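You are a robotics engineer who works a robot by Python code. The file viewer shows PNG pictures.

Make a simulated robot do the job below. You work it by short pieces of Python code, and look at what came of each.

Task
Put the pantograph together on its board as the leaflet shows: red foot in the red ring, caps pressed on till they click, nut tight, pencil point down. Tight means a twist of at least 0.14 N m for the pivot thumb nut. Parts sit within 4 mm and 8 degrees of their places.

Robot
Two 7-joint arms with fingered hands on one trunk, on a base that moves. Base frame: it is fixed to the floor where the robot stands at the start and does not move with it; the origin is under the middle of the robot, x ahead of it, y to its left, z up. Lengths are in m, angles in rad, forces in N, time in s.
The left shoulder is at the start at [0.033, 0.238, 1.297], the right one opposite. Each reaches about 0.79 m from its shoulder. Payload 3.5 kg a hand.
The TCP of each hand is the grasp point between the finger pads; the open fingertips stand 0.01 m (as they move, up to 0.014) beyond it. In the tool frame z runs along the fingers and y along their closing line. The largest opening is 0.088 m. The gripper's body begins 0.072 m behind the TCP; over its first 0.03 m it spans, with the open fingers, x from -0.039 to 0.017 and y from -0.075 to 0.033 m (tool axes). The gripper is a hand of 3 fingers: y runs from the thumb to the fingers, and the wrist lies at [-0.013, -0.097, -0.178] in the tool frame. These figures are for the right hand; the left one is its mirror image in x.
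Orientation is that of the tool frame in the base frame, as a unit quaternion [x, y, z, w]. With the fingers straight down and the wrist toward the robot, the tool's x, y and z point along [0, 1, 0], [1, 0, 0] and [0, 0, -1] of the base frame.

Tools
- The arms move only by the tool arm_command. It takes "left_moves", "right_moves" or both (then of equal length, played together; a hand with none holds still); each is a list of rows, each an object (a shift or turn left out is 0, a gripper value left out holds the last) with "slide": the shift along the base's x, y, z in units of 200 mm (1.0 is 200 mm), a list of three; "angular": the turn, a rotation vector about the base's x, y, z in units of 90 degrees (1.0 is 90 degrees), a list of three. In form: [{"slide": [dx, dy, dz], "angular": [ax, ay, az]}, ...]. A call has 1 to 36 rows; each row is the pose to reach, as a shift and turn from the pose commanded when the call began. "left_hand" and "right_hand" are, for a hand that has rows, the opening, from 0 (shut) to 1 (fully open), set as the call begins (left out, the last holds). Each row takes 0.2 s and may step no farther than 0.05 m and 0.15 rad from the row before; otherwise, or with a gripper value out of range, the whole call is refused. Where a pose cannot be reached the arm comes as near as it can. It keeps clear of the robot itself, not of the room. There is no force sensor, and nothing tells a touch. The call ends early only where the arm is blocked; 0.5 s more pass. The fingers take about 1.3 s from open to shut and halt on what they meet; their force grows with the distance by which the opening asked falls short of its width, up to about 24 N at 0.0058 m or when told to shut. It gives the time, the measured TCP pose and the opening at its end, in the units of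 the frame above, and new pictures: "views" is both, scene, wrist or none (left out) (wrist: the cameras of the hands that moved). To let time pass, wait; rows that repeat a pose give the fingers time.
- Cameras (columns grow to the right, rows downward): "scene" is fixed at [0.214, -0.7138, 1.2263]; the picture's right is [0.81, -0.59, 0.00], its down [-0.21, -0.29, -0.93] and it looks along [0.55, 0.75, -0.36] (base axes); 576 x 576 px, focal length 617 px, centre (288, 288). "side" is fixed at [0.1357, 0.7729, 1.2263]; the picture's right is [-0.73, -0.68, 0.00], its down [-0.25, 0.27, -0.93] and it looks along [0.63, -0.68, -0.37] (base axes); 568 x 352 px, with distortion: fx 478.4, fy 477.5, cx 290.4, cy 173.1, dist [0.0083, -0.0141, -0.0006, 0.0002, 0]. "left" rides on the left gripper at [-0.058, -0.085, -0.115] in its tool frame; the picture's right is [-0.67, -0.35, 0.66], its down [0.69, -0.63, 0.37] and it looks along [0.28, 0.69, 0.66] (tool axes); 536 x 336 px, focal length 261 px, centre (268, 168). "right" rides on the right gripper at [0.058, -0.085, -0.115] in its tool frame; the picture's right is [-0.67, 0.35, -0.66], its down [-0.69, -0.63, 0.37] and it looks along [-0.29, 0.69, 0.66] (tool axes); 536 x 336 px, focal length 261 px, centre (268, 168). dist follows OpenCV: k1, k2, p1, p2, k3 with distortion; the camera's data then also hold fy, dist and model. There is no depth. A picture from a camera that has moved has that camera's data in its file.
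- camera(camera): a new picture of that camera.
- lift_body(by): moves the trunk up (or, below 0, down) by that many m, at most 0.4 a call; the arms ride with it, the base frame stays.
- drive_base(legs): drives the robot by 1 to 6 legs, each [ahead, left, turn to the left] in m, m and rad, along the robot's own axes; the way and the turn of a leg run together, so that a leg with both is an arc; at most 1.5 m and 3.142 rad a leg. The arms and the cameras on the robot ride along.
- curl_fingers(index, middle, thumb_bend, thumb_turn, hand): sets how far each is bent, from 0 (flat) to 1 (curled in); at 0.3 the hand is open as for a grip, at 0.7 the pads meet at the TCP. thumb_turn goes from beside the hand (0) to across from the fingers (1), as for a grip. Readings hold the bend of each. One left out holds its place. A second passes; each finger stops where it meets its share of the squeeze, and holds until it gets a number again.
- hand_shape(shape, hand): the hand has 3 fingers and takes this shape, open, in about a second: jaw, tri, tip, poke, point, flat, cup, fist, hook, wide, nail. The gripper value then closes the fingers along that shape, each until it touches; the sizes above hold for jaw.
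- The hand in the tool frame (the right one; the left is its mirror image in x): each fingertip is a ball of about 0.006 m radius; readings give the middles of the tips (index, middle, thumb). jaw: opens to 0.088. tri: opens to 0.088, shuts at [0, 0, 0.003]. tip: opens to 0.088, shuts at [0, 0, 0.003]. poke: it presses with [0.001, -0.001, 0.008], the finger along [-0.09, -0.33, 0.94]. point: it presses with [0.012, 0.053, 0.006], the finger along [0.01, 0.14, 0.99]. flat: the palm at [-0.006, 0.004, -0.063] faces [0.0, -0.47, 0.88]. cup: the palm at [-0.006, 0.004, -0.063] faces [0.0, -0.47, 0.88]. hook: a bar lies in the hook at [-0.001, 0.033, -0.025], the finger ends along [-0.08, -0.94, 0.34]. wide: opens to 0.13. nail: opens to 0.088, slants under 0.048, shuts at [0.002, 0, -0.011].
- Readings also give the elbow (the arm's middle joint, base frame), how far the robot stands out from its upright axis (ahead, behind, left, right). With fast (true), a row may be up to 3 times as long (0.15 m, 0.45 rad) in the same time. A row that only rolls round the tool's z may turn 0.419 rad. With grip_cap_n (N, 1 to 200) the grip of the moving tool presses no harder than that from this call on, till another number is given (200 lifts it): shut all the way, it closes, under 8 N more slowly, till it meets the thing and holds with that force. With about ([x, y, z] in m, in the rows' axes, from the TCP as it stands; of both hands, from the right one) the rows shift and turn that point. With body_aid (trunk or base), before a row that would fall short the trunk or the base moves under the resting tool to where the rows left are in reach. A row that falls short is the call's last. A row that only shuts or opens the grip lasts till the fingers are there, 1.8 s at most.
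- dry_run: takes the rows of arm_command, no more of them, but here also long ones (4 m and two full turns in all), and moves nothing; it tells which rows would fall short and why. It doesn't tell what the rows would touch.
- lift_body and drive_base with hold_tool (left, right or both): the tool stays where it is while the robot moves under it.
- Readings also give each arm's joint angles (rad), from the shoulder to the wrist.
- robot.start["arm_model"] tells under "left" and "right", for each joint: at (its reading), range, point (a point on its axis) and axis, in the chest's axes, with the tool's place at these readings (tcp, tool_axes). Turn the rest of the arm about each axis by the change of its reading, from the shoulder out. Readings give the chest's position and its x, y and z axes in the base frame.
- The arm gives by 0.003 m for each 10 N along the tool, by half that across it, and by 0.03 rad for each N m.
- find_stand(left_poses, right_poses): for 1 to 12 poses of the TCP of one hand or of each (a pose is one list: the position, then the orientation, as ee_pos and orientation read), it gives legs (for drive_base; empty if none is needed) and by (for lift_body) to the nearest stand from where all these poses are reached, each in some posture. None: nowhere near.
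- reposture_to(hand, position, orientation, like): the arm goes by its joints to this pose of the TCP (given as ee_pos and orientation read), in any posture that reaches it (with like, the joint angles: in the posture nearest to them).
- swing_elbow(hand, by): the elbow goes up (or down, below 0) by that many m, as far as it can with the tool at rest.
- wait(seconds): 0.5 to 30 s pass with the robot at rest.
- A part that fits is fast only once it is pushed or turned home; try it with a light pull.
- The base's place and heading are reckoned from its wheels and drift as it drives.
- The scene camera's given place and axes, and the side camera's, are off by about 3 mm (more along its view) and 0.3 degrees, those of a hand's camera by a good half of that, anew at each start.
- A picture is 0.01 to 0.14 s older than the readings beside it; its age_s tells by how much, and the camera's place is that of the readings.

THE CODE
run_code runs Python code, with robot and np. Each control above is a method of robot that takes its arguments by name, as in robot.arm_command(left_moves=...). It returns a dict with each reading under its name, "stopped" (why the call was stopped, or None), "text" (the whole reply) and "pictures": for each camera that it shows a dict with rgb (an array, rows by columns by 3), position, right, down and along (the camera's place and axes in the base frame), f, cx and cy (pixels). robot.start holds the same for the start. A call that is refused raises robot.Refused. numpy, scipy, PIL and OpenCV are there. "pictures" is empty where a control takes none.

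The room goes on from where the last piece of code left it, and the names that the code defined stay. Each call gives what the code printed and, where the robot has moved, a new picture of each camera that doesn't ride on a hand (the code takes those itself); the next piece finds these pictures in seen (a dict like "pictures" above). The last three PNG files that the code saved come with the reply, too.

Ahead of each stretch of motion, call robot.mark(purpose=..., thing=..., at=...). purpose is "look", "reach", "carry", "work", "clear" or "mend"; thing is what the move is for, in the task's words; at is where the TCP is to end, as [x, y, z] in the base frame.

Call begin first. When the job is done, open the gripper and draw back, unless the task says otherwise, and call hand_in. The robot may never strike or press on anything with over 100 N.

Request:
begin()

```text
The code runs in /workdir/runs/start0.
time: 0.0
left_ee_pos: [0.5242, 0.1298, 1.0543]
left_orientation: [0.707, 0.708, -0.001, 0.0]
left_grip_width: 0.0879
left_shape: jaw
left_bend: [0.3, 0.3, 0.3, 0.97]
left_fingertips: [[-0.0046, 0.0487, 0.0016], [0.0096, 0.0507, 0.0031], [-0.0003, -0.0506, 0.0007]]
left_joint angles: [0.894, 0.665, -0.757, 1.806, 1.154, -1.847, 1.574]
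left_elbow: [0.2682, 0.3686, 1.1623]
right_ee_pos: [0.4077, -0.2234, 1.0851]
right_orientation: [0.707, 0.707, -0.001, 0.0]
right_grip_width: 0.0876
right_shape: jaw
right_bend: [0.3, 0.3, 0.3, 0.97]
right_fingertips: [[0.0051, 0.0492, 0.0019], [-0.0099, 0.0502, 0.0027], [-0.0001, -0.0496, 0.0016]]
right_joint angles: [0.407, -0.012, 0.124, 2.332, 1.213, -2.81, 1.215]
right_elbow: [0.1616, -0.2276, 1.0207]
trunk travel left (down, up): [-0.365, 0.09]
robot x, y, heading: [0.0019, -0.0011, -0.001]
stands out: [0.588, 0.23, 0.445, 0.3]
chest position: [-0.0194, 0.0002, 1.2902]
chest axes: [[0.9997, 0.0, -0.0251], [0.0, 1.0, -0.0002], [0.0251, 0.0002, 0.9997]]
at 0 s; pictures: scene, side
```

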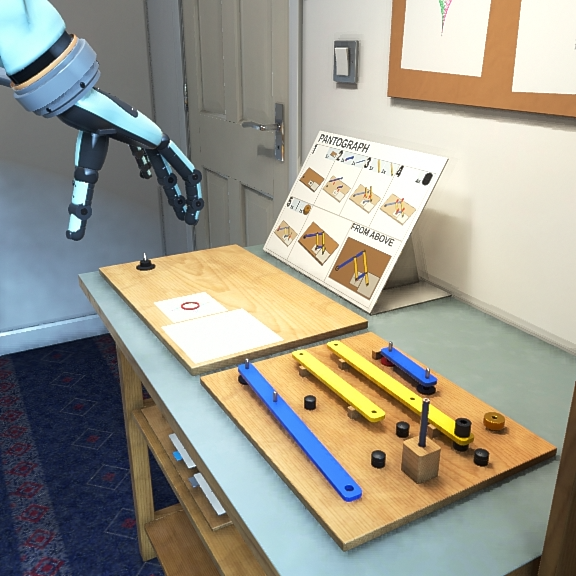

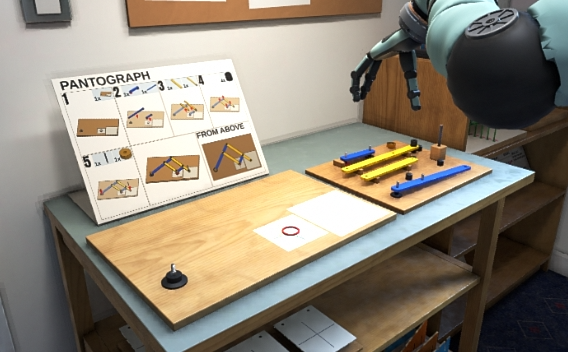

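```python
import numpy as np, cv2
from PIL import Image
print(robot.start.keys())
P={}
for c in ['scene','side','left','right']:
    r=robot.camera(camera=c)
    P[c]=r['pictures'][c]
    print(c,{k:v for k,v in P[c].items() if k!='rgb'})
def crop(img,box,s,name):
    x0,y0,x1,y1=box
    im=Image.fromarray(img[y0:y1,x0:x1]).resize((int((x1-x0)*s),int((y1-y0)*s)),Image.LANCZOS); im.save(name)
crop(P['side']['rgb'],(40,50,290,230),5,'a.png')
crop(P['left']['rgb'],(0,0,536,336),2,'b.png')
crop(P['right']['rgb'],(0,0,536,336),2,'c.png')
print(robot.start['arm_model'])
```

```text
dict_keys(['stopped', 'text', 'time', 'left_ee_pos', 'left_orientation', 'left_grip_width', 'left_shape', 'left_bend', 'left_fingertips', 'left_joint angles', 'left_elbow', 'right_ee_pos', 'right_orientation', 'right_grip_width', 'right_shape', 'right_bend', 'right_fingertips', 'right_joint angles', 'right_elbow', 'trunk travel left (down, up)', 'robot x, y, heading', 'stands out', 'chest position', 'chest axes', 'pictures', 'arm_model'])
scene {'position': array([ 0.214 , -0.7138,  1.2263]), 'right': array([ 0.8065, -0.5912,  0.    ]), 'down': array([-0.214 , -0.2919, -0.9322]), 'along': array([ 0.5512,  0.7518, -0.3619]), 'f': 617.2, 'cx': 288.0, 'cy': 288.0, 'age_s': 0.031}
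side {'position': array([0.1357, 0.7729, 1.2263]), 'right': array([-0.7329, -0.6804,  0.    ]), 'down': array([-0.2531,  0.2727, -0.9282]), 'along': array([ 0.6315, -0.6803, -0.3721]), 'f': 478.4, 'cx': 290.4, 'cy': 173.1, 'fy': 477.5, 'dist': array([ 0.0083, -0.0141, -0.0006,  0.0002,  0.    ]), 'model': 'radial', 'age_s': 0.043}
left {'position': array([0.4399, 0.073 , 1.168 ]), 'right': array([-0.3499, -0.6706, -0.6541]), 'down': array([-0.6295,  0.6854, -0.366 ]), 'along': array([ 0.6938,  0.2837, -0.662 ]), 'f': 260.6, 'cx': 268.0, 'cy': 168.0, 'age_s': 0.028}
right {'position': array([ 0.3235, -0.1655,  1.2018]), 'right': array([ 0.3494, -0.6697,  0.6553]), 'down': array([-0.6298, -0.6856, -0.365 ]), 'along': array([ 0.6938, -0.2852, -0.6613]), 'f': 260.6, 'cx': 268.0, 'cy': 168.0, 'age_s': 0.031}
{'left': {'at': [0.89413, 0.6641, -0.75765, 1.80572, 1.15314, -1.84708, 1.57394], 'range': [[-1.15192, 2.96706], [-0.40143, 2.56563], [-2.56563, 2.56563], [0.03491, 2.51327], [-2.86234, 2.86234], [-2.86234, 2.86234], [-3.00197, 3.00197]], 'point': [[0.0372, 0.1728, 0.0012], [0.0527, 0.2379, 0.0083], [0.1186, 0.2843, -0.0325], [0.291, 0.3713, -0.1218], [0.3577, 0.3044, -0.1052], [0.4467, 0.1421, -0.0458], [0.4809, 0.1421, -0.0888]], 'axis': [[0.0006, -0.9553, -0.2957], [0.6246, -0.2306, 0.7462], [-0.7295, -0.5133, 0.452], [-0.2267, -0.4421, -0.8679], [-0.4577, 0.8349, -0.3057], [-0.989, 0.0028, -0.1477], [-0.6226, -0.0001, 0.7826]], 'slides': [False, False, False, False, False, False, False], 'tcp': [0.5482, 0.1294, -0.221], 'tool_axes': [[0.0, 1.0, 0.0001], [0.9997, 0.0, 0.0263], [0.0263, 0.0001, -0.9997]]}, 'right': {'at': [0.40631, -0.01187, 0.12409, 2.33106, 1.21231, -2.80981, 1.2151], 'range': [[-1.15192, 2.96706], [-0.40143, 2.56563], [-2.56563, 2.56563], [0.03491, 2.51327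], [-2.86234, 2.86234], [-2.86234, 2.86234], [-3.00197, 3.00197]], 'point': [[0.0372, -0.1733, 0.0011], [0.0451, -0.2402, 0.0027], [0.0792, -0.237, -0.0809], [0.1857, -0.2298, -0.265], [0.2495, -0.2319, -0.1934], [0.3293, -0.2376, -0.0162], [0.3635, -0.2376, -0.0593]], 'axis': [[-0.0006, -0.9554, 0.2953], [-0.9177, -0.1167, -0.3796], [0.3782, 0.035, -0.9251], [0.0068, -0.9994, -0.035], [0.4101, -0.0292, 0.9116], [0.9467, -0.3016, 0.1131], [0.622, 0.0002, -0.783]], 'slides': [False, False, False, False, False, False, False], 'tcp': [0.4306, -0.2249, -0.1915], 'tool_axes': [[-0.0001, 1.0, 0.0002], [0.9997, 0.0, 0.0255], [0.0255, 0.0002, -0.9997]]}}
at 0 s; pictures: a.png, b.png, c.png
```

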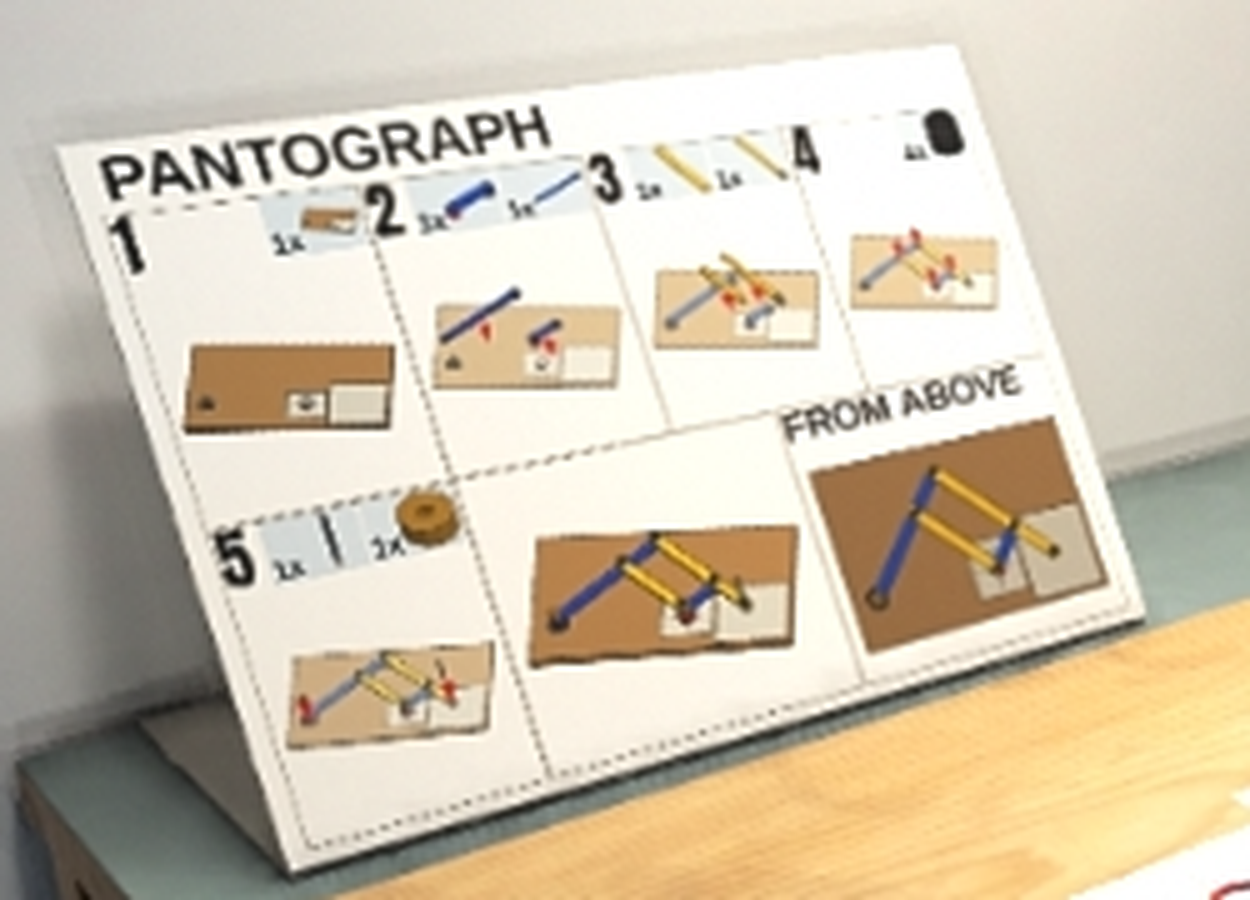

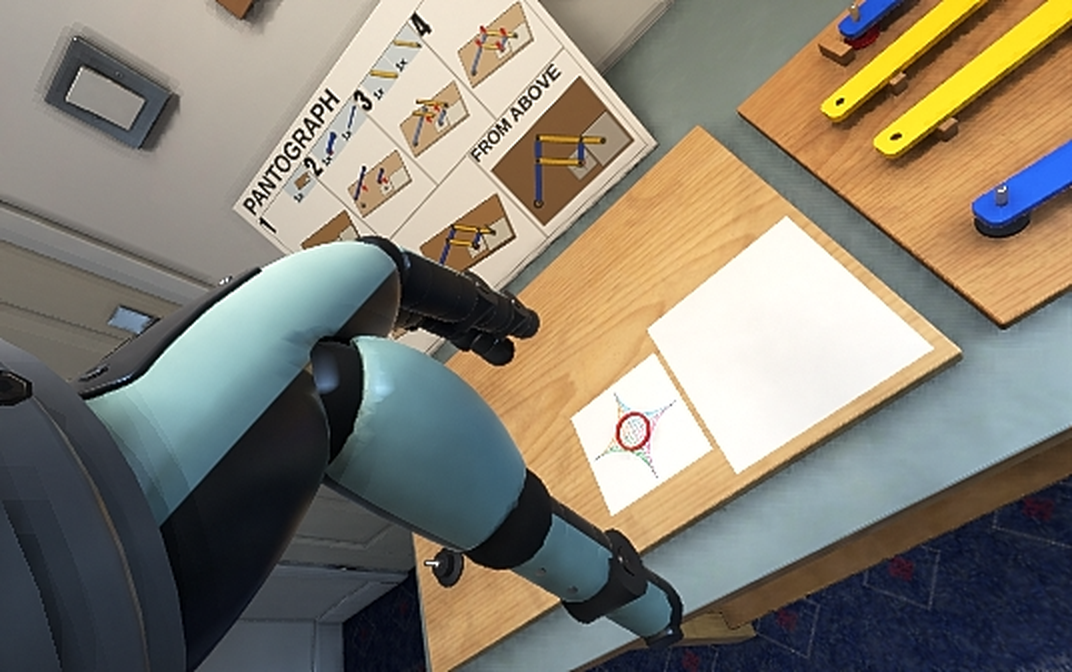

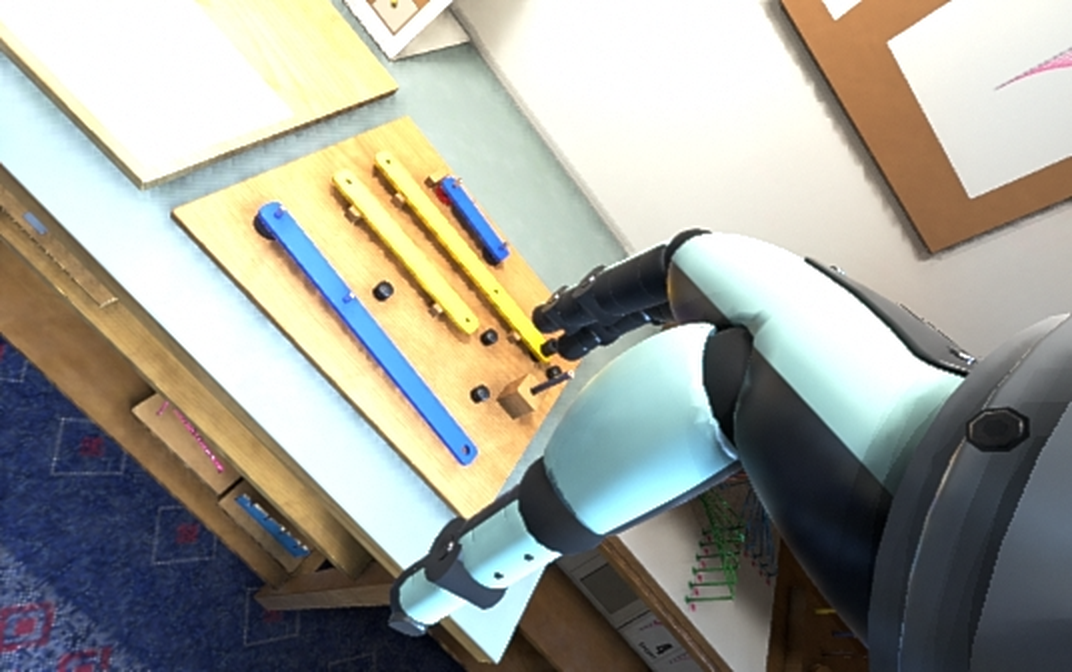

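```python
def stack(c,n=8):
    ims=[]
    for i in range(n):
        p=robot.camera(camera=c)['pictures'][c]; ims.append(p['rgb'].astype(float))
    p=dict(p); p['rgb']=np.clip(np.mean(ims,0),0,255).astype(np.uint8); 
    return p,np.std(ims,0).mean()
for c in P:
    P[c],s=stack(c,6); print(c,s)
crop(P['scene']['rgb'],(190,320,570,560),3.5,'a.png')
crop(P['scene']['rgb'],(260,120,460,320),6,'b.png')
crop(P['side']['rgb'],(300,110,500,220),7,'c.png')
```

```text
scene 0.6509625170323364
side 0.671950322561968
left 5.579595314328499
right 5.630780858379369
at 0 s; pictures: a.png, b.png, c.png
```

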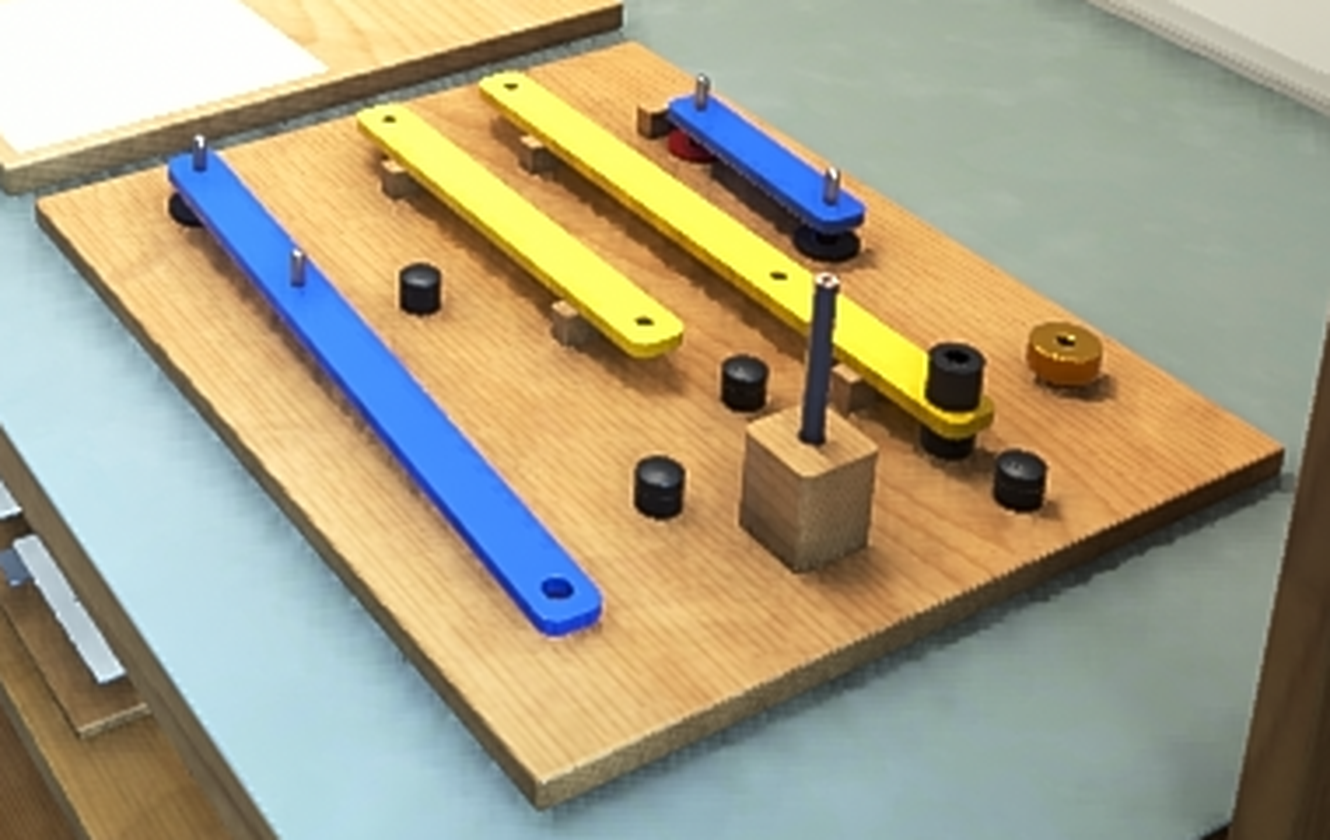

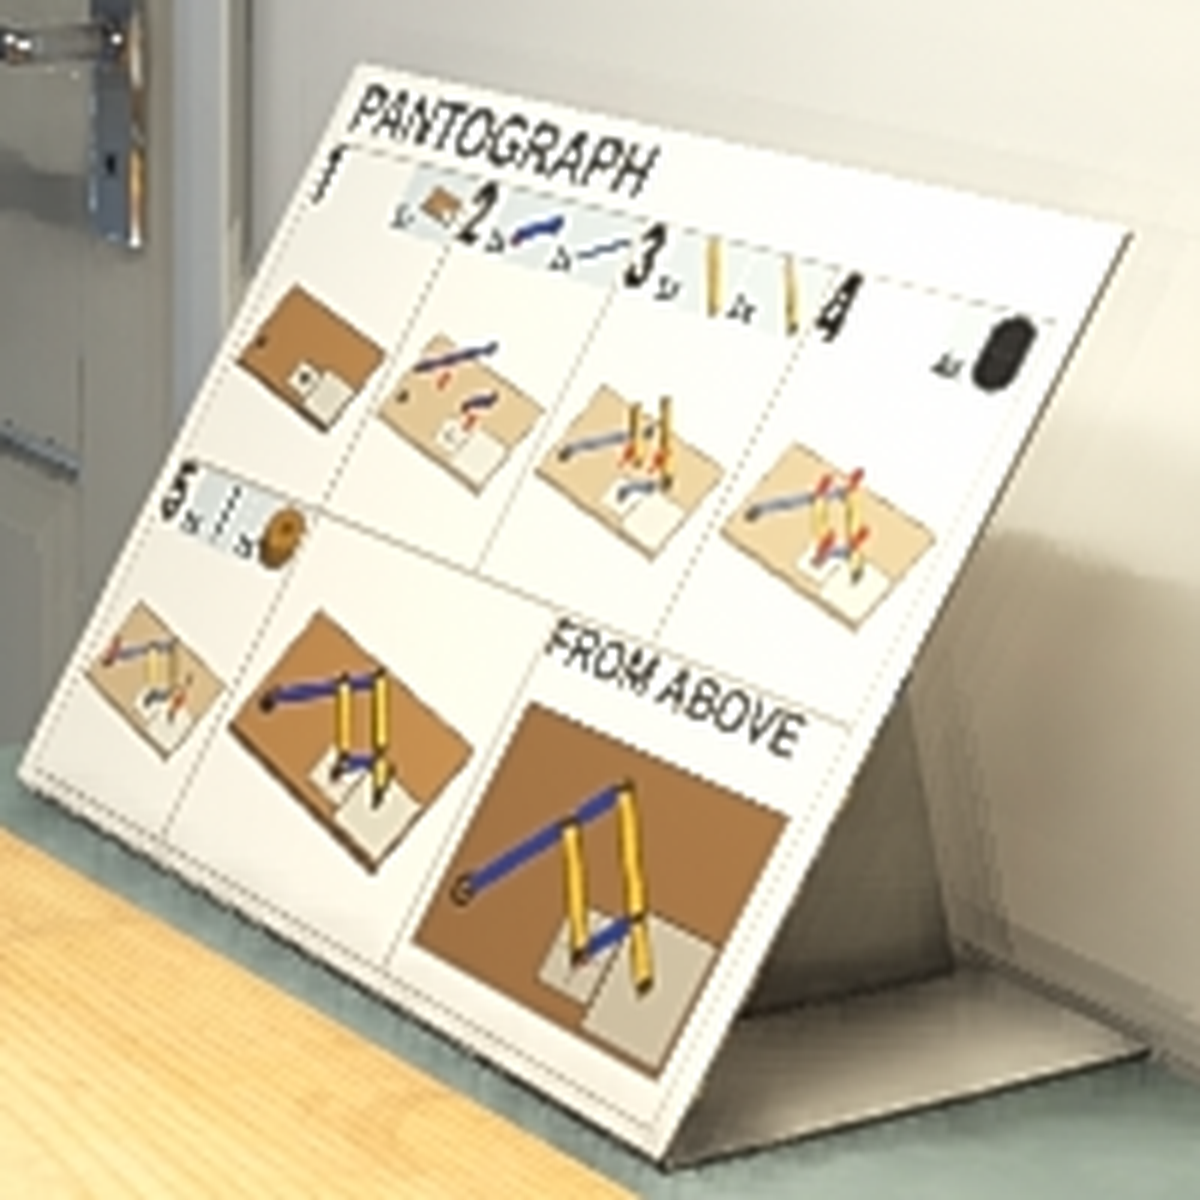

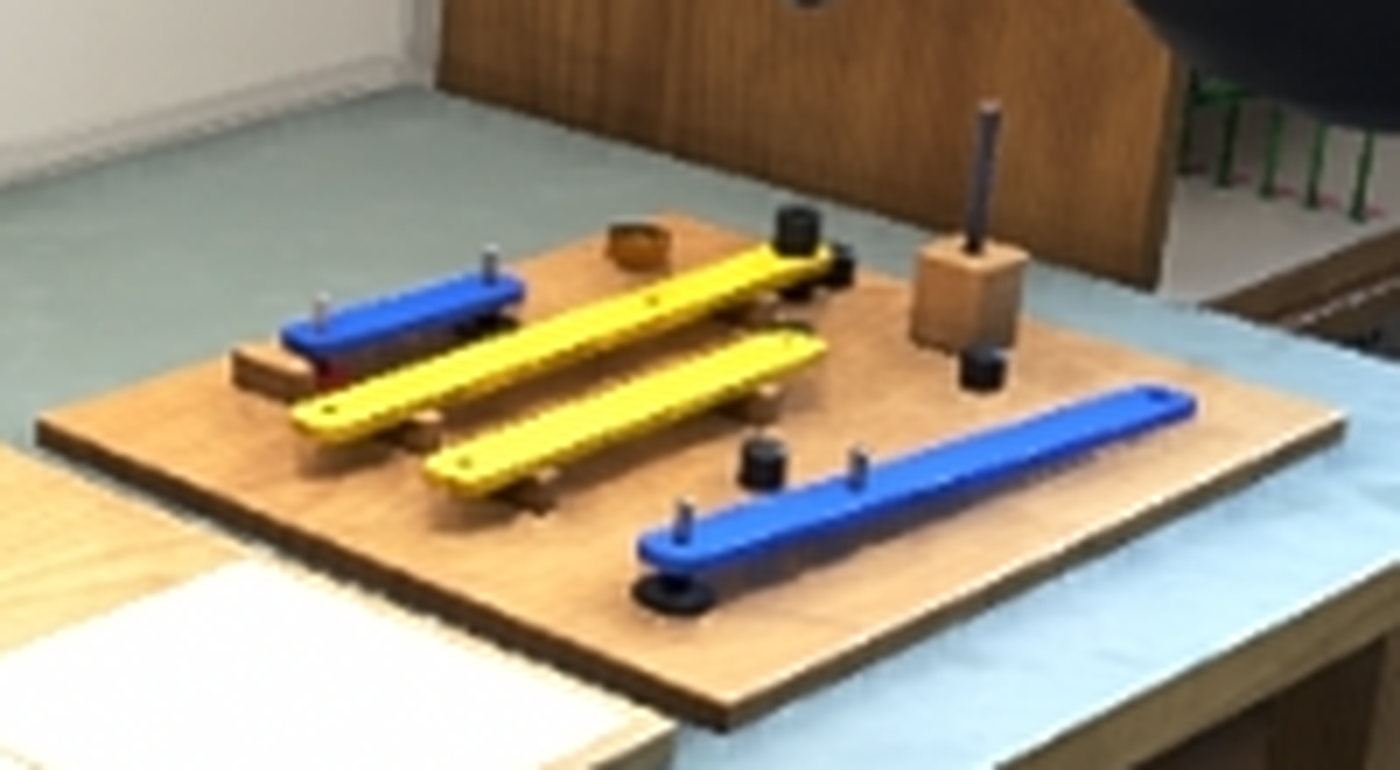

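```python
import pickle
for c in ['left','right']:
    P[c],s=stack(c,16)
P0=dict(P)
pickle.dump(P0,open('P0.pkl','wb'))
def gcrop(p,box,s,name,step=10,pts=None,gamma=1.0):
    img=p['rgb'] if isinstance(p,dict) else p
    x0,y0,x1,y1=box
    sub=img[y0:y1,x0:x1]
    if gamma!=1: sub=(255*(sub/255.)**gamma).astype(np.uint8)
    im=cv2.resize(sub,None,fx=s,fy=s,interpolation=cv2.INTER_CUBIC)
    im=np.ascontiguousarray(im)
    # continuous coords: pixel i covers [i,i+1)
    for x in range((x0//step+1)*step,x1,step):
        X=int((x-x0)*s); cv2.line(im,(X,0),(X,8),(255,0,255),1); cv2.putText(im,str(x),(X-12,20),0,0.38,(255,0,255),1)
    for y in range((y0//step+1)*step,y1,step):
        Y=int((y-y0)*s); cv2.line(im,(0,Y),(8,Y),(255,0,255),1); cv2.putText(im,str(y),(10,Y+4),0,0.38,(255,0,255),1)
    if pts is not None:
        for q in pts:
            cv2.circle(im,(int(round((q[0]-x0)*s*16-8)),int(round((q[1]-y0)*s*16-8))),24,(0,255,0),-1,cv2.LINE_AA,4)
    if name: Image.fromarray(im).save(name)
    return im
gcrop(P['right'],(110,50,310,250),6,'a.png')
gcrop(P['left'],(356,0,536,180),6,'b.png')
gcrop(P['left'],(200,140,400,336),6,'c.png')
```

```text
at 0 s; pictures: a.png, b.png, c.png
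```

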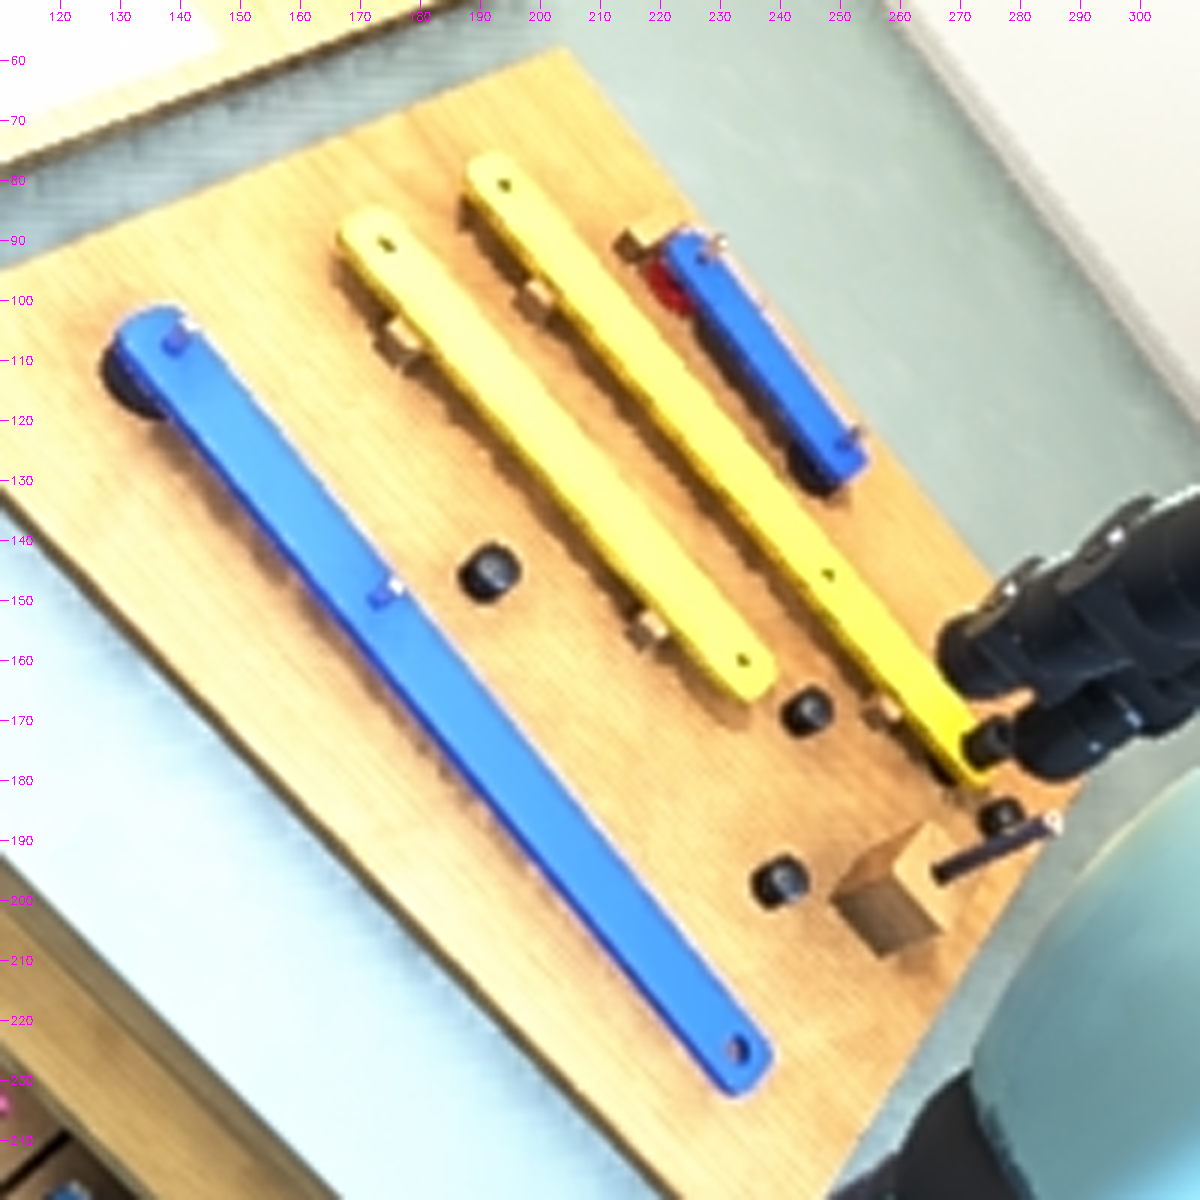

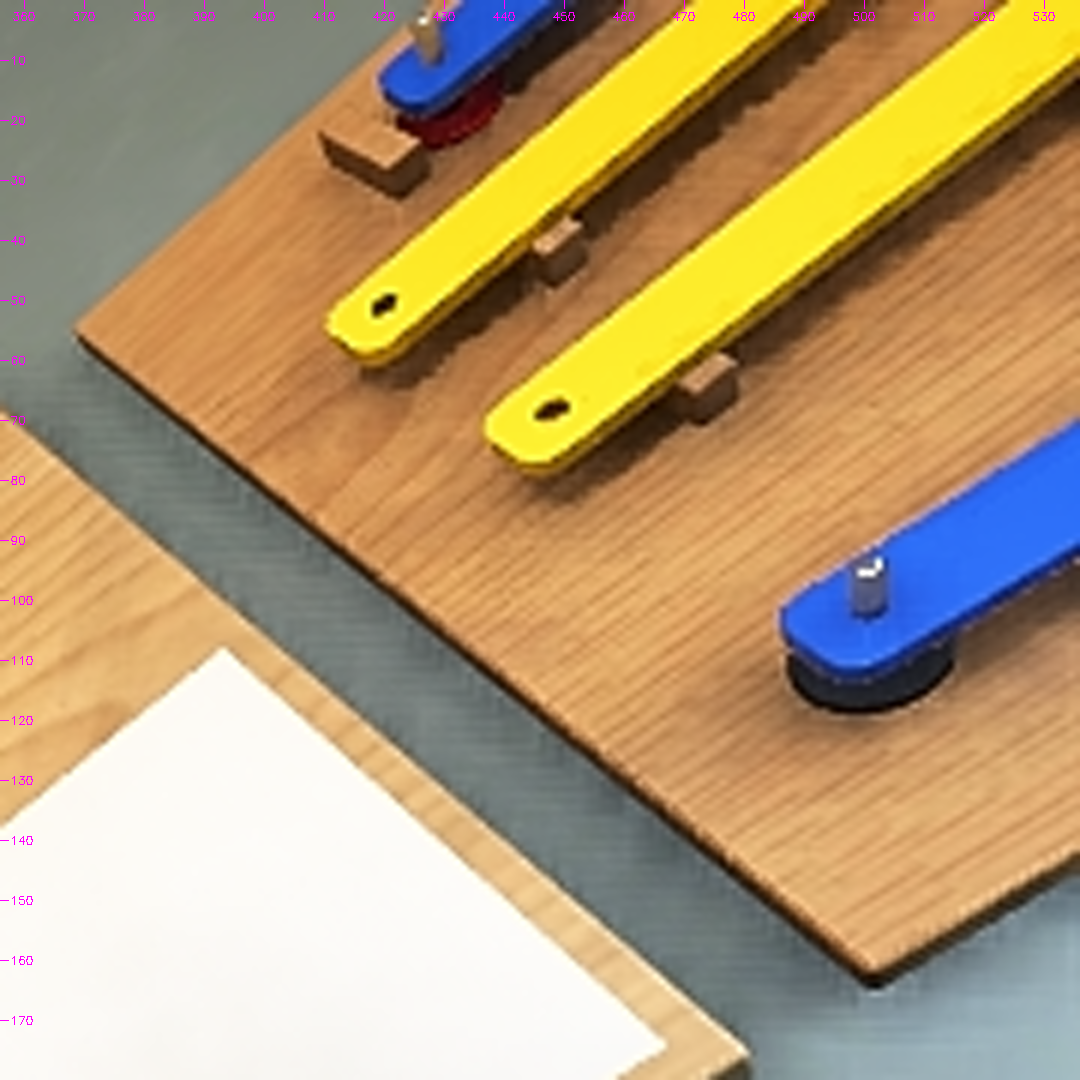

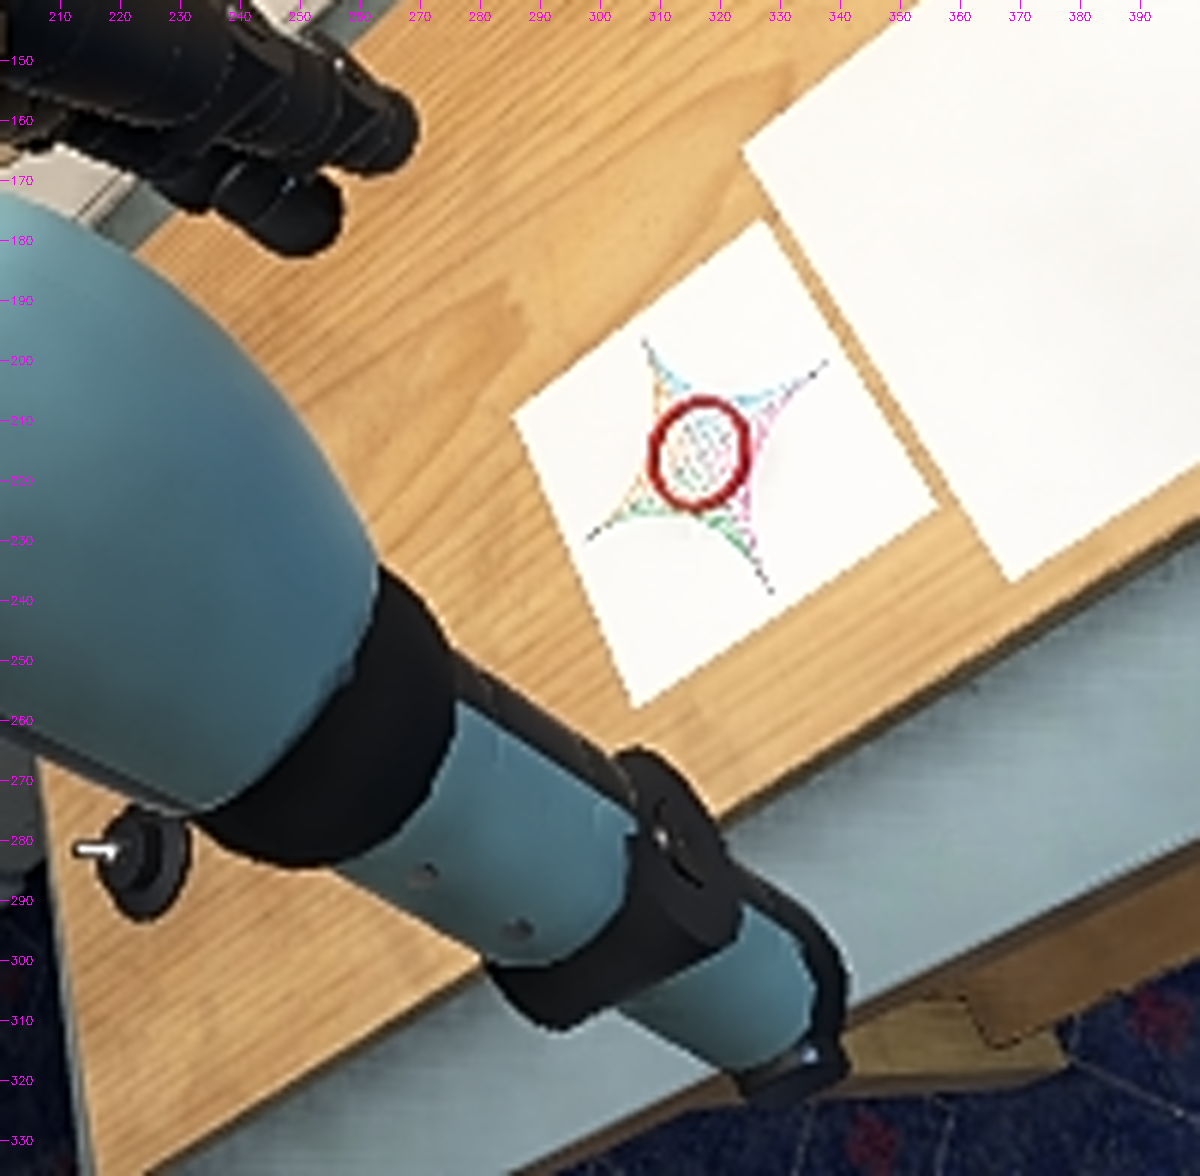

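```python
gcrop(P['scene'],(90,230,390,400),4.5,'a.png')
gcrop(P['side'],(70,160,410,340),4,'b.png')
im1=gcrop(P['side'],(150,250,200,300),12,None); im2=gcrop(P['scene'],(120,235,170,285),12,None); im3=gcrop(P['left'],(200,260,250,310),12,None)
Image.fromarray(np.hstack([im1,im2,im3])).save('c.png')
```

```text
at 0 s; pictures: a.png, b.png, c.png
```

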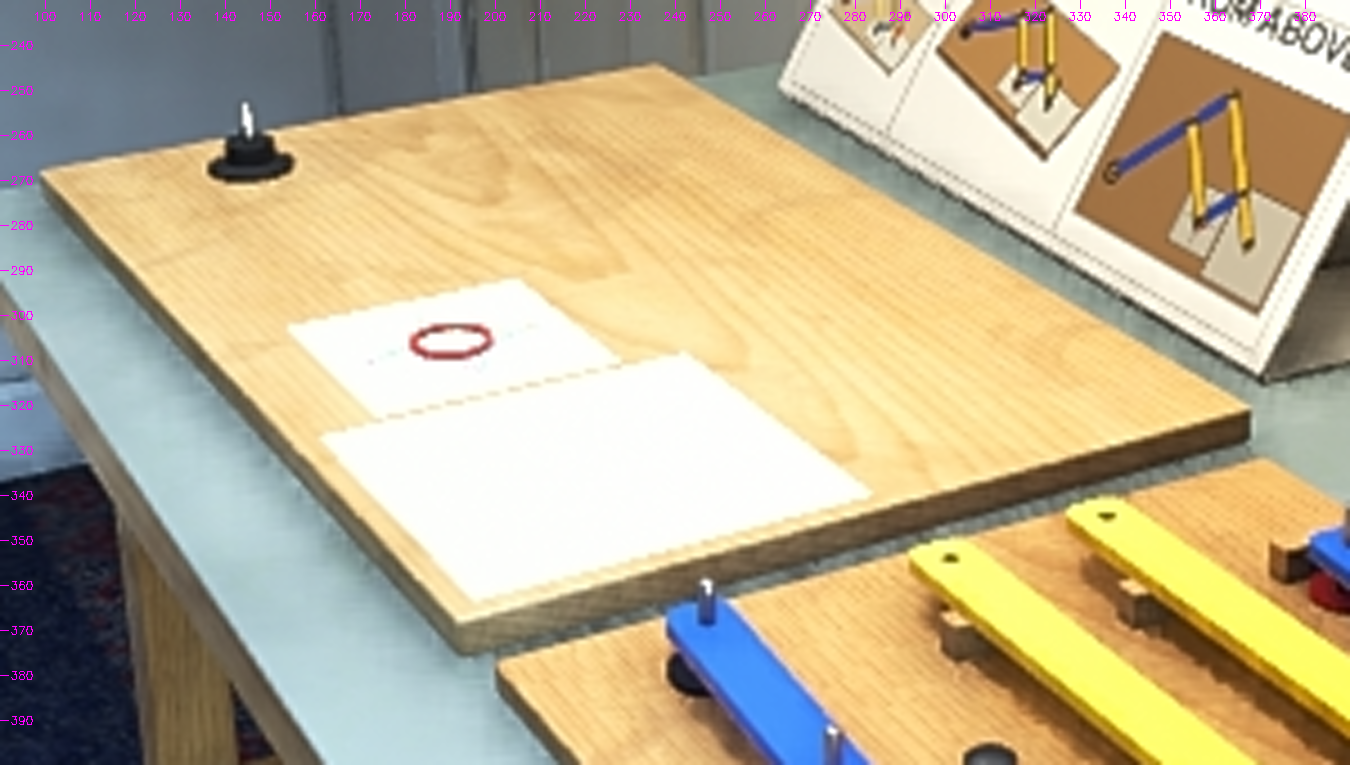

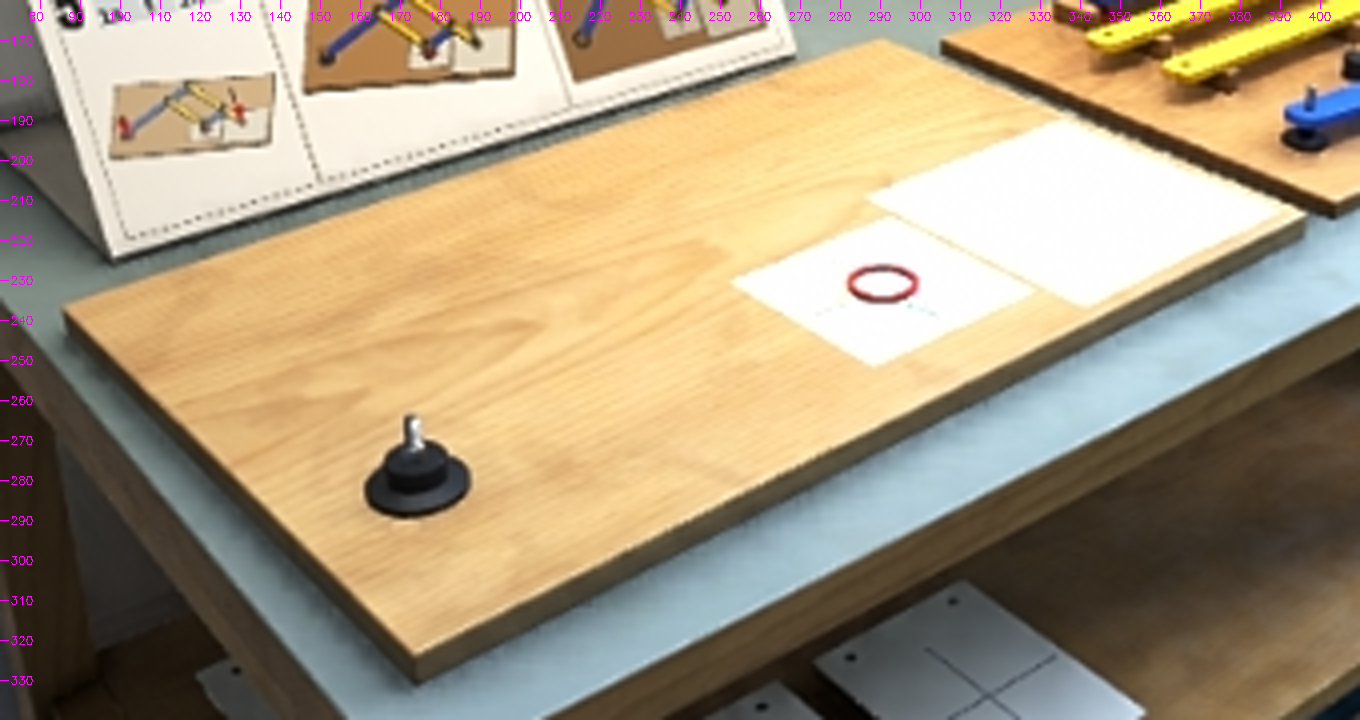

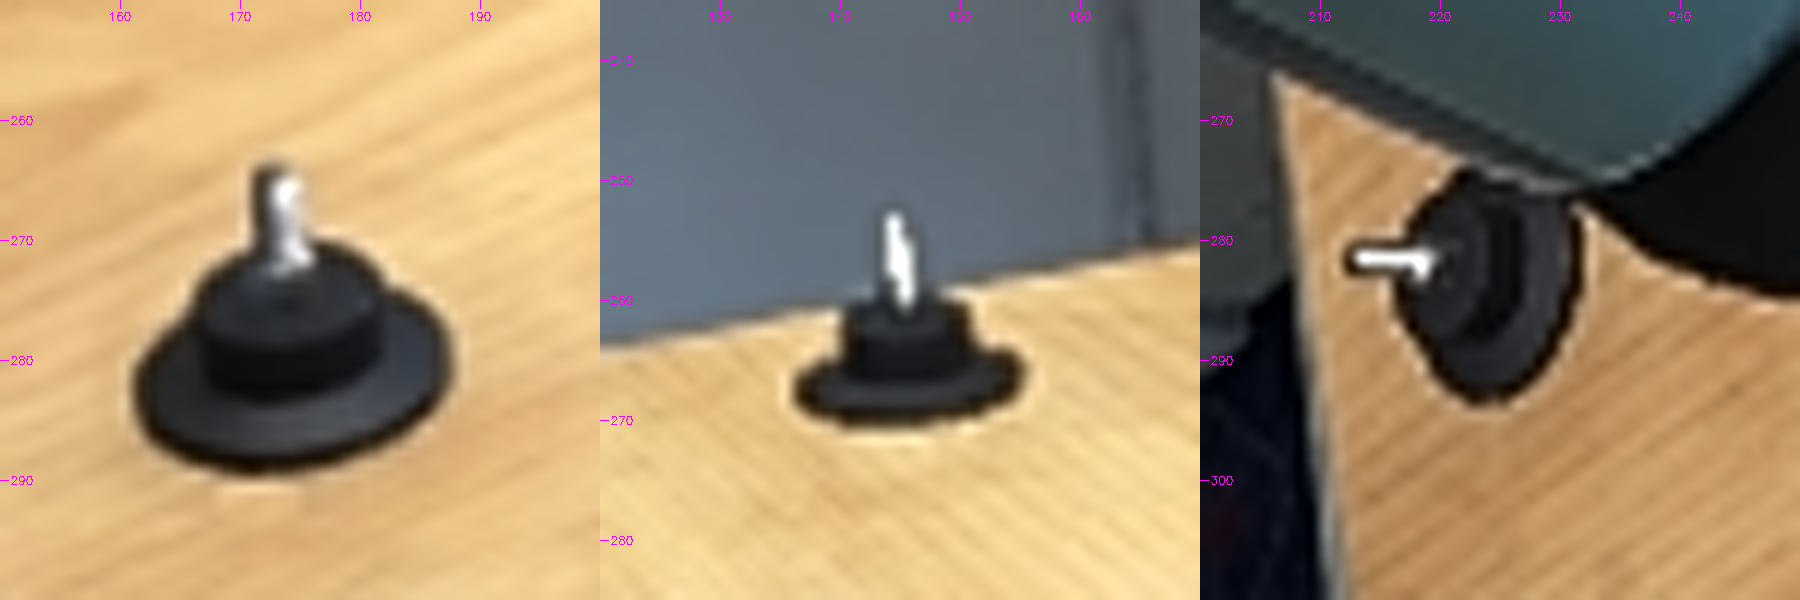

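```python
from scipy.spatial.transform import Rotation as Rot
from scipy.optimize import least_squares
def camRt(p):
    R=np.array([p['right'],p['down'],p['along']],float)
    U,_,Vt=np.linalg.svd(R); return U@Vt,np.array(p['position'],float)
def proj(p,X,Rt=None):
    R,t=Rt if Rt is not None else (p['Rt'] if 'Rt' in p else camRt(p))
    X=np.asarray(X,float); c=(X-t)@R.T
    x=c[...,0]/c[...,2]; y=c[...,1]/c[...,2]
    if 'dist' in p:
        k1,k2,p1,p2,k3=p['dist']; r2=x*x+y*y; d=1+k1*r2+k2*r2*r2+k3*r2**3
        x,y=x*d+2*p1*x*y+p2*(r2+2*x*x), y*d+p1*(r2+2*y*y)+2*p2*x*y
    return np.stack([p['f']*x+p['cx'],p.get('fy',p['f'])*y+p['cy']],-1)
def ray(p,uv,Rt=None):
    R,t=Rt if Rt is not None else (p['Rt'] if 'Rt' in p else camRt(p))
    x=(uv[0]-p['cx'])/p['f']; y=(uv[1]-p['cy'])/p.get('fy',p['f'])
    if 'dist' in p:
        x,y=cv2.undistortPoints(np.array([[[x,y]]]),np.eye(3),np.array(p['dist']))[0,0]
    d=R.T@np.array([x,y,1.]); return t,d/np.linalg.norm(d)
def onz(p,uv,z):
    t,d=ray(p,uv); return t+d*(z-t[2])/d[2]
def tri(obs):
    A=np.zeros((3,3));b=np.zeros(3)
    for p,uv in obs:
        t,d=ray(p,uv); M=np.eye(3)-np.outer(d,d); A+=M;b+=M@t
    return np.linalg.solve(A,b)
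def cv(o,s,xy): return (o[0]+xy[0]/s,o[1]+xy[1]/s)
O={}
def add(n,c,o,s,xy): O.setdefault(n,{})[c]=cv(o,s,xy)
for n,xy in dict(BNL=(39,172),BFL=(657,64),BFR=(1250,409),BNR=(461,624),PNL=(319,437),PFL=(685,351),PFR=(875,494),PNR=(475,603),SNL=(286,325),SFL=(517,277),ring=(451.5,341),TNL=(496,664),TFL=(1266,458)).items(): add(n,'scene',(90,230),4.5,xy)
for n,xy in dict(BNL=(415,657),BFL=(64,312),BFR=(882,39),BNR=(1306,215),PNL=(1087,308),PFL=(866,200),PFR=(1062,120),PNR=(1284,213),SNL=(874,368),SFL=(731,283),SFR=(887,215),SNR=(1038,291),ring=(883,283.5)).items(): add(n,'side',(70,160),4,xy)
for n,xy in dict(PNL=(1012,583),PFL=(742,151),SNL=(636,709),SFL=(511,415),SFR=(762,217),SNR=(939,509),ring=(699,454)).items(): add(n,'left',(200,140),6,xy)
for n,xy in dict(PFR=(223,646),PNR=(668,1046),BNR=(750,1052),TFL=(75,331),TNL=(875,970),YL1=(384,304),YS1=(552,409),pinB=(869,566),pinT=(426,20)).items(): add(n,'left',(356,0),6,xy)
for n,xy in dict(TFL=(566,45),YL1=(505,185),YS1=(387,244),YL2=(828,574),YS2=(743,660),LBh=(738,1049),pinB=(190,325),pinA=(396,586),pinT=(719,243),pinC=(857,433),pen=(1051,822)).items(): add(n,'right',(110,50),6,xy)
for n,xy in dict(TNR=(541,785),TFR=(1284,449),YL1=(511,86),YS1=(389,119.5),YL2=(778.5,275.5),YS2=(644,321),LBh=(557,587),pinB=(199.5,139),pinA=(297,253),pinT=(702,78),pinC=(832,172),pen=(826,279),hold=(956,356),nut=(1066,340)).items(): add(n,'scene',(190,320),3.5,xy)
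for n,xy in dict(TNL=(727,708),TFL=(37,421),TNR=(1347,418),TFR=(675,211),YL1=(330,409),YS1=(465,463),YL2=(653,301),YS2=(790,343),LBh=(1155,396),pinB=(684,502),pinA=(858,452),pinT=(320,297),pinC=(490,248),pen=(989,105),hold=(798,212),nut=(640,231)).items(): add(n,'side',(300,110),7,xy)
add('piv','side',(150,250),12,(276,172)); add('piv','scene',(120,235),12,(295,213)); add('piv','left',(200,260),12,(155,258))
names=[n for n in O if len(O[n])>1]
cams=['scene','side','left','right']
X0=np.array([tri([(P0[c],uv) for c,uv in O[n].items()]) for n in names])
def adj(p,d):
    R,t=camRt(p); return R@Rot.from_rotvec(d[3:]).as_matrix().T,t+d[:3]
def res(v):
    D=v[:24].reshape(4,6); X=v[24:].reshape(-1,3); r=[]
    Rts={c:adj(P0[c],D[i]) for i,c in enumerate(cams)}
    for n,x in zip(names,X):
        for c,uv in O[n].items(): r+=list((proj(P0[c],x,Rts[c])-uv)/0.35)
    for i,c in enumerate(cams):
        k=1 if i<2 else 0.55
        r+=list(D[i,:3]/(0.003*k))+list(D[i,3:]/(0.004*k))
    for grp in (['BNL','BFL','BFR','BNR'],['TNL','TFL','TNR','TFR'],['PNL','PFL','PFR','PNR','SNL','SFL','SFR','SNR']):
        z=np.array([X[names.index(n),2] for n in grp]); r+=list((z-z.mean())/0.0002)
    return np.array(r)
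s=least_squares(res,np.r_[np.zeros(24),X0.ravel()],x_scale=0.001,loss='soft_l1')
D=s.x[:24].reshape(4,6); X=dict(zip(names,s.x[24:].reshape(-1,3)))
np.set_printoptions(precision=4,suppress=True,linewidth=160)
print(D)
for i,c in enumerate(cams): P0[c]['Rt']=adj(P0[c],D[i])
for n in names: print(n,X[n],{c:tuple(np.round(proj(P0[c],X[n])-uv,1)) for c,uv in O[n].items()})
for a,b in [('LBh','pinA'),('LBh','pinB'),('pinA','pinB'),('pinT','pinC'),('YS1','YS2'),('YL1','YL2'),('YL1','hold'),('piv','ring')]: print(a,b,np.linalg.norm((X[a]-X[b])[:2]),np.degrees(np.arctan2(*(X[b]-X[a])[1::-1])))
```

```text
[[-0.0013 -0.0007  0.0008 -0.0045  0.0055  0.0008]
 [ 0.001  -0.0011  0.0009  0.0013  0.0029 -0.0014]
 [ 0.0009  0.0003 -0.0003  0.0016 -0.0012  0.0012]
 [-0.0008  0.0002 -0.0001 -0.001   0.0015  0.    ]]
BNL [0.6086 0.4939 0.7931] {'scene': (np.float64(0.2), np.float64(-0.0)), 'side': (np.float64(0.1), np.float64(0.2))}
BFL [0.9247 0.4651 0.793 ] {'scene': (np.float64(-0.2), np.float64(0.0)), 'side': (np.float64(-0.0), np.float64(-0.4))}
BFR [ 0.8785 -0.0309  0.793 ] {'scene': (np.float64(0.1), np.float64(-0.1)), 'side': (np.float64(0.0), np.float64(0.4))}
BNR [ 0.5627 -0.0021  0.793 ] {'scene': (np.float64(-0.2), np.float64(0.0)), 'side': (np.float64(0.2), np.float64(-0.0)), 'left': (np.float64(-0.1), np.float64(-0.2))}
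PNL [0.5856 0.1501 0.7946] {'scene': (np.float64(-0.2), np.float64(0.1)), 'side': (np.float64(-0.4), np.float64(-0.2)), 'left': (np.float64(0.1), np.float64(-0.1))}
PFL [0.7346 0.1367 0.7946] {'scene': (np.float64(-0.2), np.float64(0.3)), 'side': (np.float64(0.0), np.float64(-0.4)), 'left': (np.float64(-0.2), np.float64(-0.1))}
PFR [ 0.722  -0.0082  0.7946] {'scene': (np.float64(0.1), np.float64(0.0)), 'side': (np.float64(-0.1), np.float64(-0.0)), 'left': (np.float64(0.1), np.float64(0.2))}
PNR [0.5722 0.0061 0.7945] {'scene': (np.float64(-0.2), np.float64(-0.4)), 'side': (np.float64(-0.6), np.float64(-0.3)), 'left': (np.float64(0.2), np.float64(-0.1))}
SNL [0.6206 0.2531 0.7946] {'scene': (np.float64(0.0), np.float64(0.3)), 'side': (np.float64(-0.0), np.float64(-0.2)), 'left': (np.float64(-0.1), np.float64(0.1))}
SFL [0.7203 0.2442 0.7946] {'scene': (np.float64(0.0), np.float64(0.1)), 'side': (np.float64(-0.2), np.float64(-0.0)), 'left': (np.float64(0.3), np.float64(0.1))}
ring [0.6658 0.1984 0.7959] {'scene': (np.float64(0.0), np.float64(-0.2)), 'side': (np.float64(0.0), np.float64(0.2)), 'left': (np.float64(0.0), np.float64(-0.0))}
TNL [ 0.5615 -0.0277  0.7906] {'scene': (np.float64(-0.0), np.float64(0.1)), 'left': (np.float64(0.0), np.float64(0.1)), 'side': (np.float64(-0.1), np.float64(-0.4))}
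TFL [ 0.8575 -0.0616  0.7906] {'scene': (np.float64(-0.1), np.float64(-0.0)), 'left': (np.float64(-0.2), np.float64(-0.3)), 'right': (np.float64(-0.7), np.float64(0.5)), 'side': (np.float64(-0.1), np.float64(-0.3))}
SFR [0.7124 0.1442 0.7946] {'side': (np.float64(0.3), np.float64(0.4)), 'left': (np.float64(-0.3), np.float64(-0.2))}
SNR [0.6106 0.1535 0.7946] {'side': (np.float64(-0.2), np.float64(0.1)), 'left': (np.float64(0.1), np.float64(-0.0))}
YL1 [ 0.7542 -0.0941  0.812 ] {'left': (np.float64(0.0), np.float64(0.1)), 'right': (np.float64(0.1), np.float64(0.1)), 'scene': (np.float64(0.1), np.float64(-0.3)), 'side': (np.float64(0.0), np.float64(0.3))}
YS1 [ 0.6947 -0.0873  0.8117] {'left': (np.float64(0.0), np.float64(0.1)), 'right': (np.float64(-0.2), np.float64(0.1)), 'scene': (np.float64(0.3), np.float64(-0.2)), 'side': (np.float64(0.1), np.float64(0.0))}
pinB [ 0.6085 -0.0781  0.8258] {'left': (np.float64(-0.0), np.float64(0.1)), 'right': (np.float64(0.0), np.float64(-0.0)), 'scene': (np.float64(0.2), np.float64(-0.0)), 'side': (np.float64(0.3), np.float64(-0.0))}
pinT [ 0.8041 -0.1561  0.8252] {'left': (np.float64(-0.2), np.float64(0.1)), 'right': (np.float64(0.3), np.float64(-0.2)), 'scene': (np.float64(-0.0), np.float64(0.2)), 'side': (np.float64(0.4), np.float64(-0.1))}
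YL2 [ 0.7341 -0.2658  0.8118] {'right': (np.float64(-0.1), np.float64(0.2)), 'scene': (np.float64(0.0), np.float64(-0.1)), 'side': (np.float64(-0.0), np.float64(-0.0))}
YS2 [ 0.6742 -0.2591  0.8122] {'right': (np.float64(-0.0), np.float64(0.3)), 'scene': (np.float64(-0.0), np.float64(-0.1)), 'side': (np.float64(-0.2), np.float64(-0.0))}
LBh [ 0.5696 -0.333   0.7987] {'right': (np.float64(-0.1), np.float64(-0.1)), 'scene': (np.float64(0.0), np.float64(0.0)), 'side': (np.float64(0.1), np.float64(-0.1))}
pinA [ 0.5952 -0.1631  0.8207] {'right': (np.float64(-0.1), np.float64(-0.2)), 'scene': (np.float64(0.1), np.float64(0.1)), 'side': (np.float64(0.3), np.float64(-0.0))}
pinC [ 0.7889 -0.2404  0.8243] {'right': (np.float64(0.4), np.float64(-0.3)), 'scene': (np.float64(-0.0), np.float64(0.0)), 'side': (np.float64(0.2), np.float64(0.6))}
pen [ 0.6536 -0.3531  0.8835] {'right': (np.float64(0.3), np.float64(-0.1)), 'scene': (np.float64(-0.1), np.float64(0.0)), 'side': (np.float64(0.0), np.float64(0.3))}
TNR [ 0.5202 -0.3827  0.7905] {'scene': (np.float64(-0.0), np.float64(-0.0)), 'side': (np.float64(0.0), np.float64(-0.6))}
TFR [ 0.8151 -0.4171  0.7907] {'scene': (np.float64(0.0), np.float64(0.2)), 'side': (np.float64(-0.3), np.float64(0.6))}
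hold [ 0.7239 -0.3513  0.8279] {'scene': (np.float64(0.0), np.float64(-0.0)), 'side': (np.float64(0.0), np.float64(0.1))}
nut [ 0.7897 -0.3479  0.8064] {'scene': (np.float64(0.0), np.float64(-0.0)), 'side': (np.float64(0.0), np.float64(0.0))}
piv [0.6882 0.437  0.8265] {'side': (np.float64(0.1), np.float64(0.1)), 'scene': (np.float64(0.0), np.float64(-0.1)), 'left': (np.float64(-0.1), np.float64(-0.1))}
LBh pinA 0.17171925044939831 81.45245714348412
LBh pinB 0.25780079693131264 81.32720536550038
pinA pinB 0.08608277528542908 81.07735059026659
pinT pinC 0.08564311066409645 -100.19413814330201
YS1 YS2 0.17300881716507885 -96.80910850209027
YL1 YL2 0.1729115279246337 -96.69294748031828
YL1 hold 0.2589890419308932 -96.72578462070929
piv ring 0.23960069708894283 -95.3792577259995
at 0 s; pictures: none, as the robot has not moved
```

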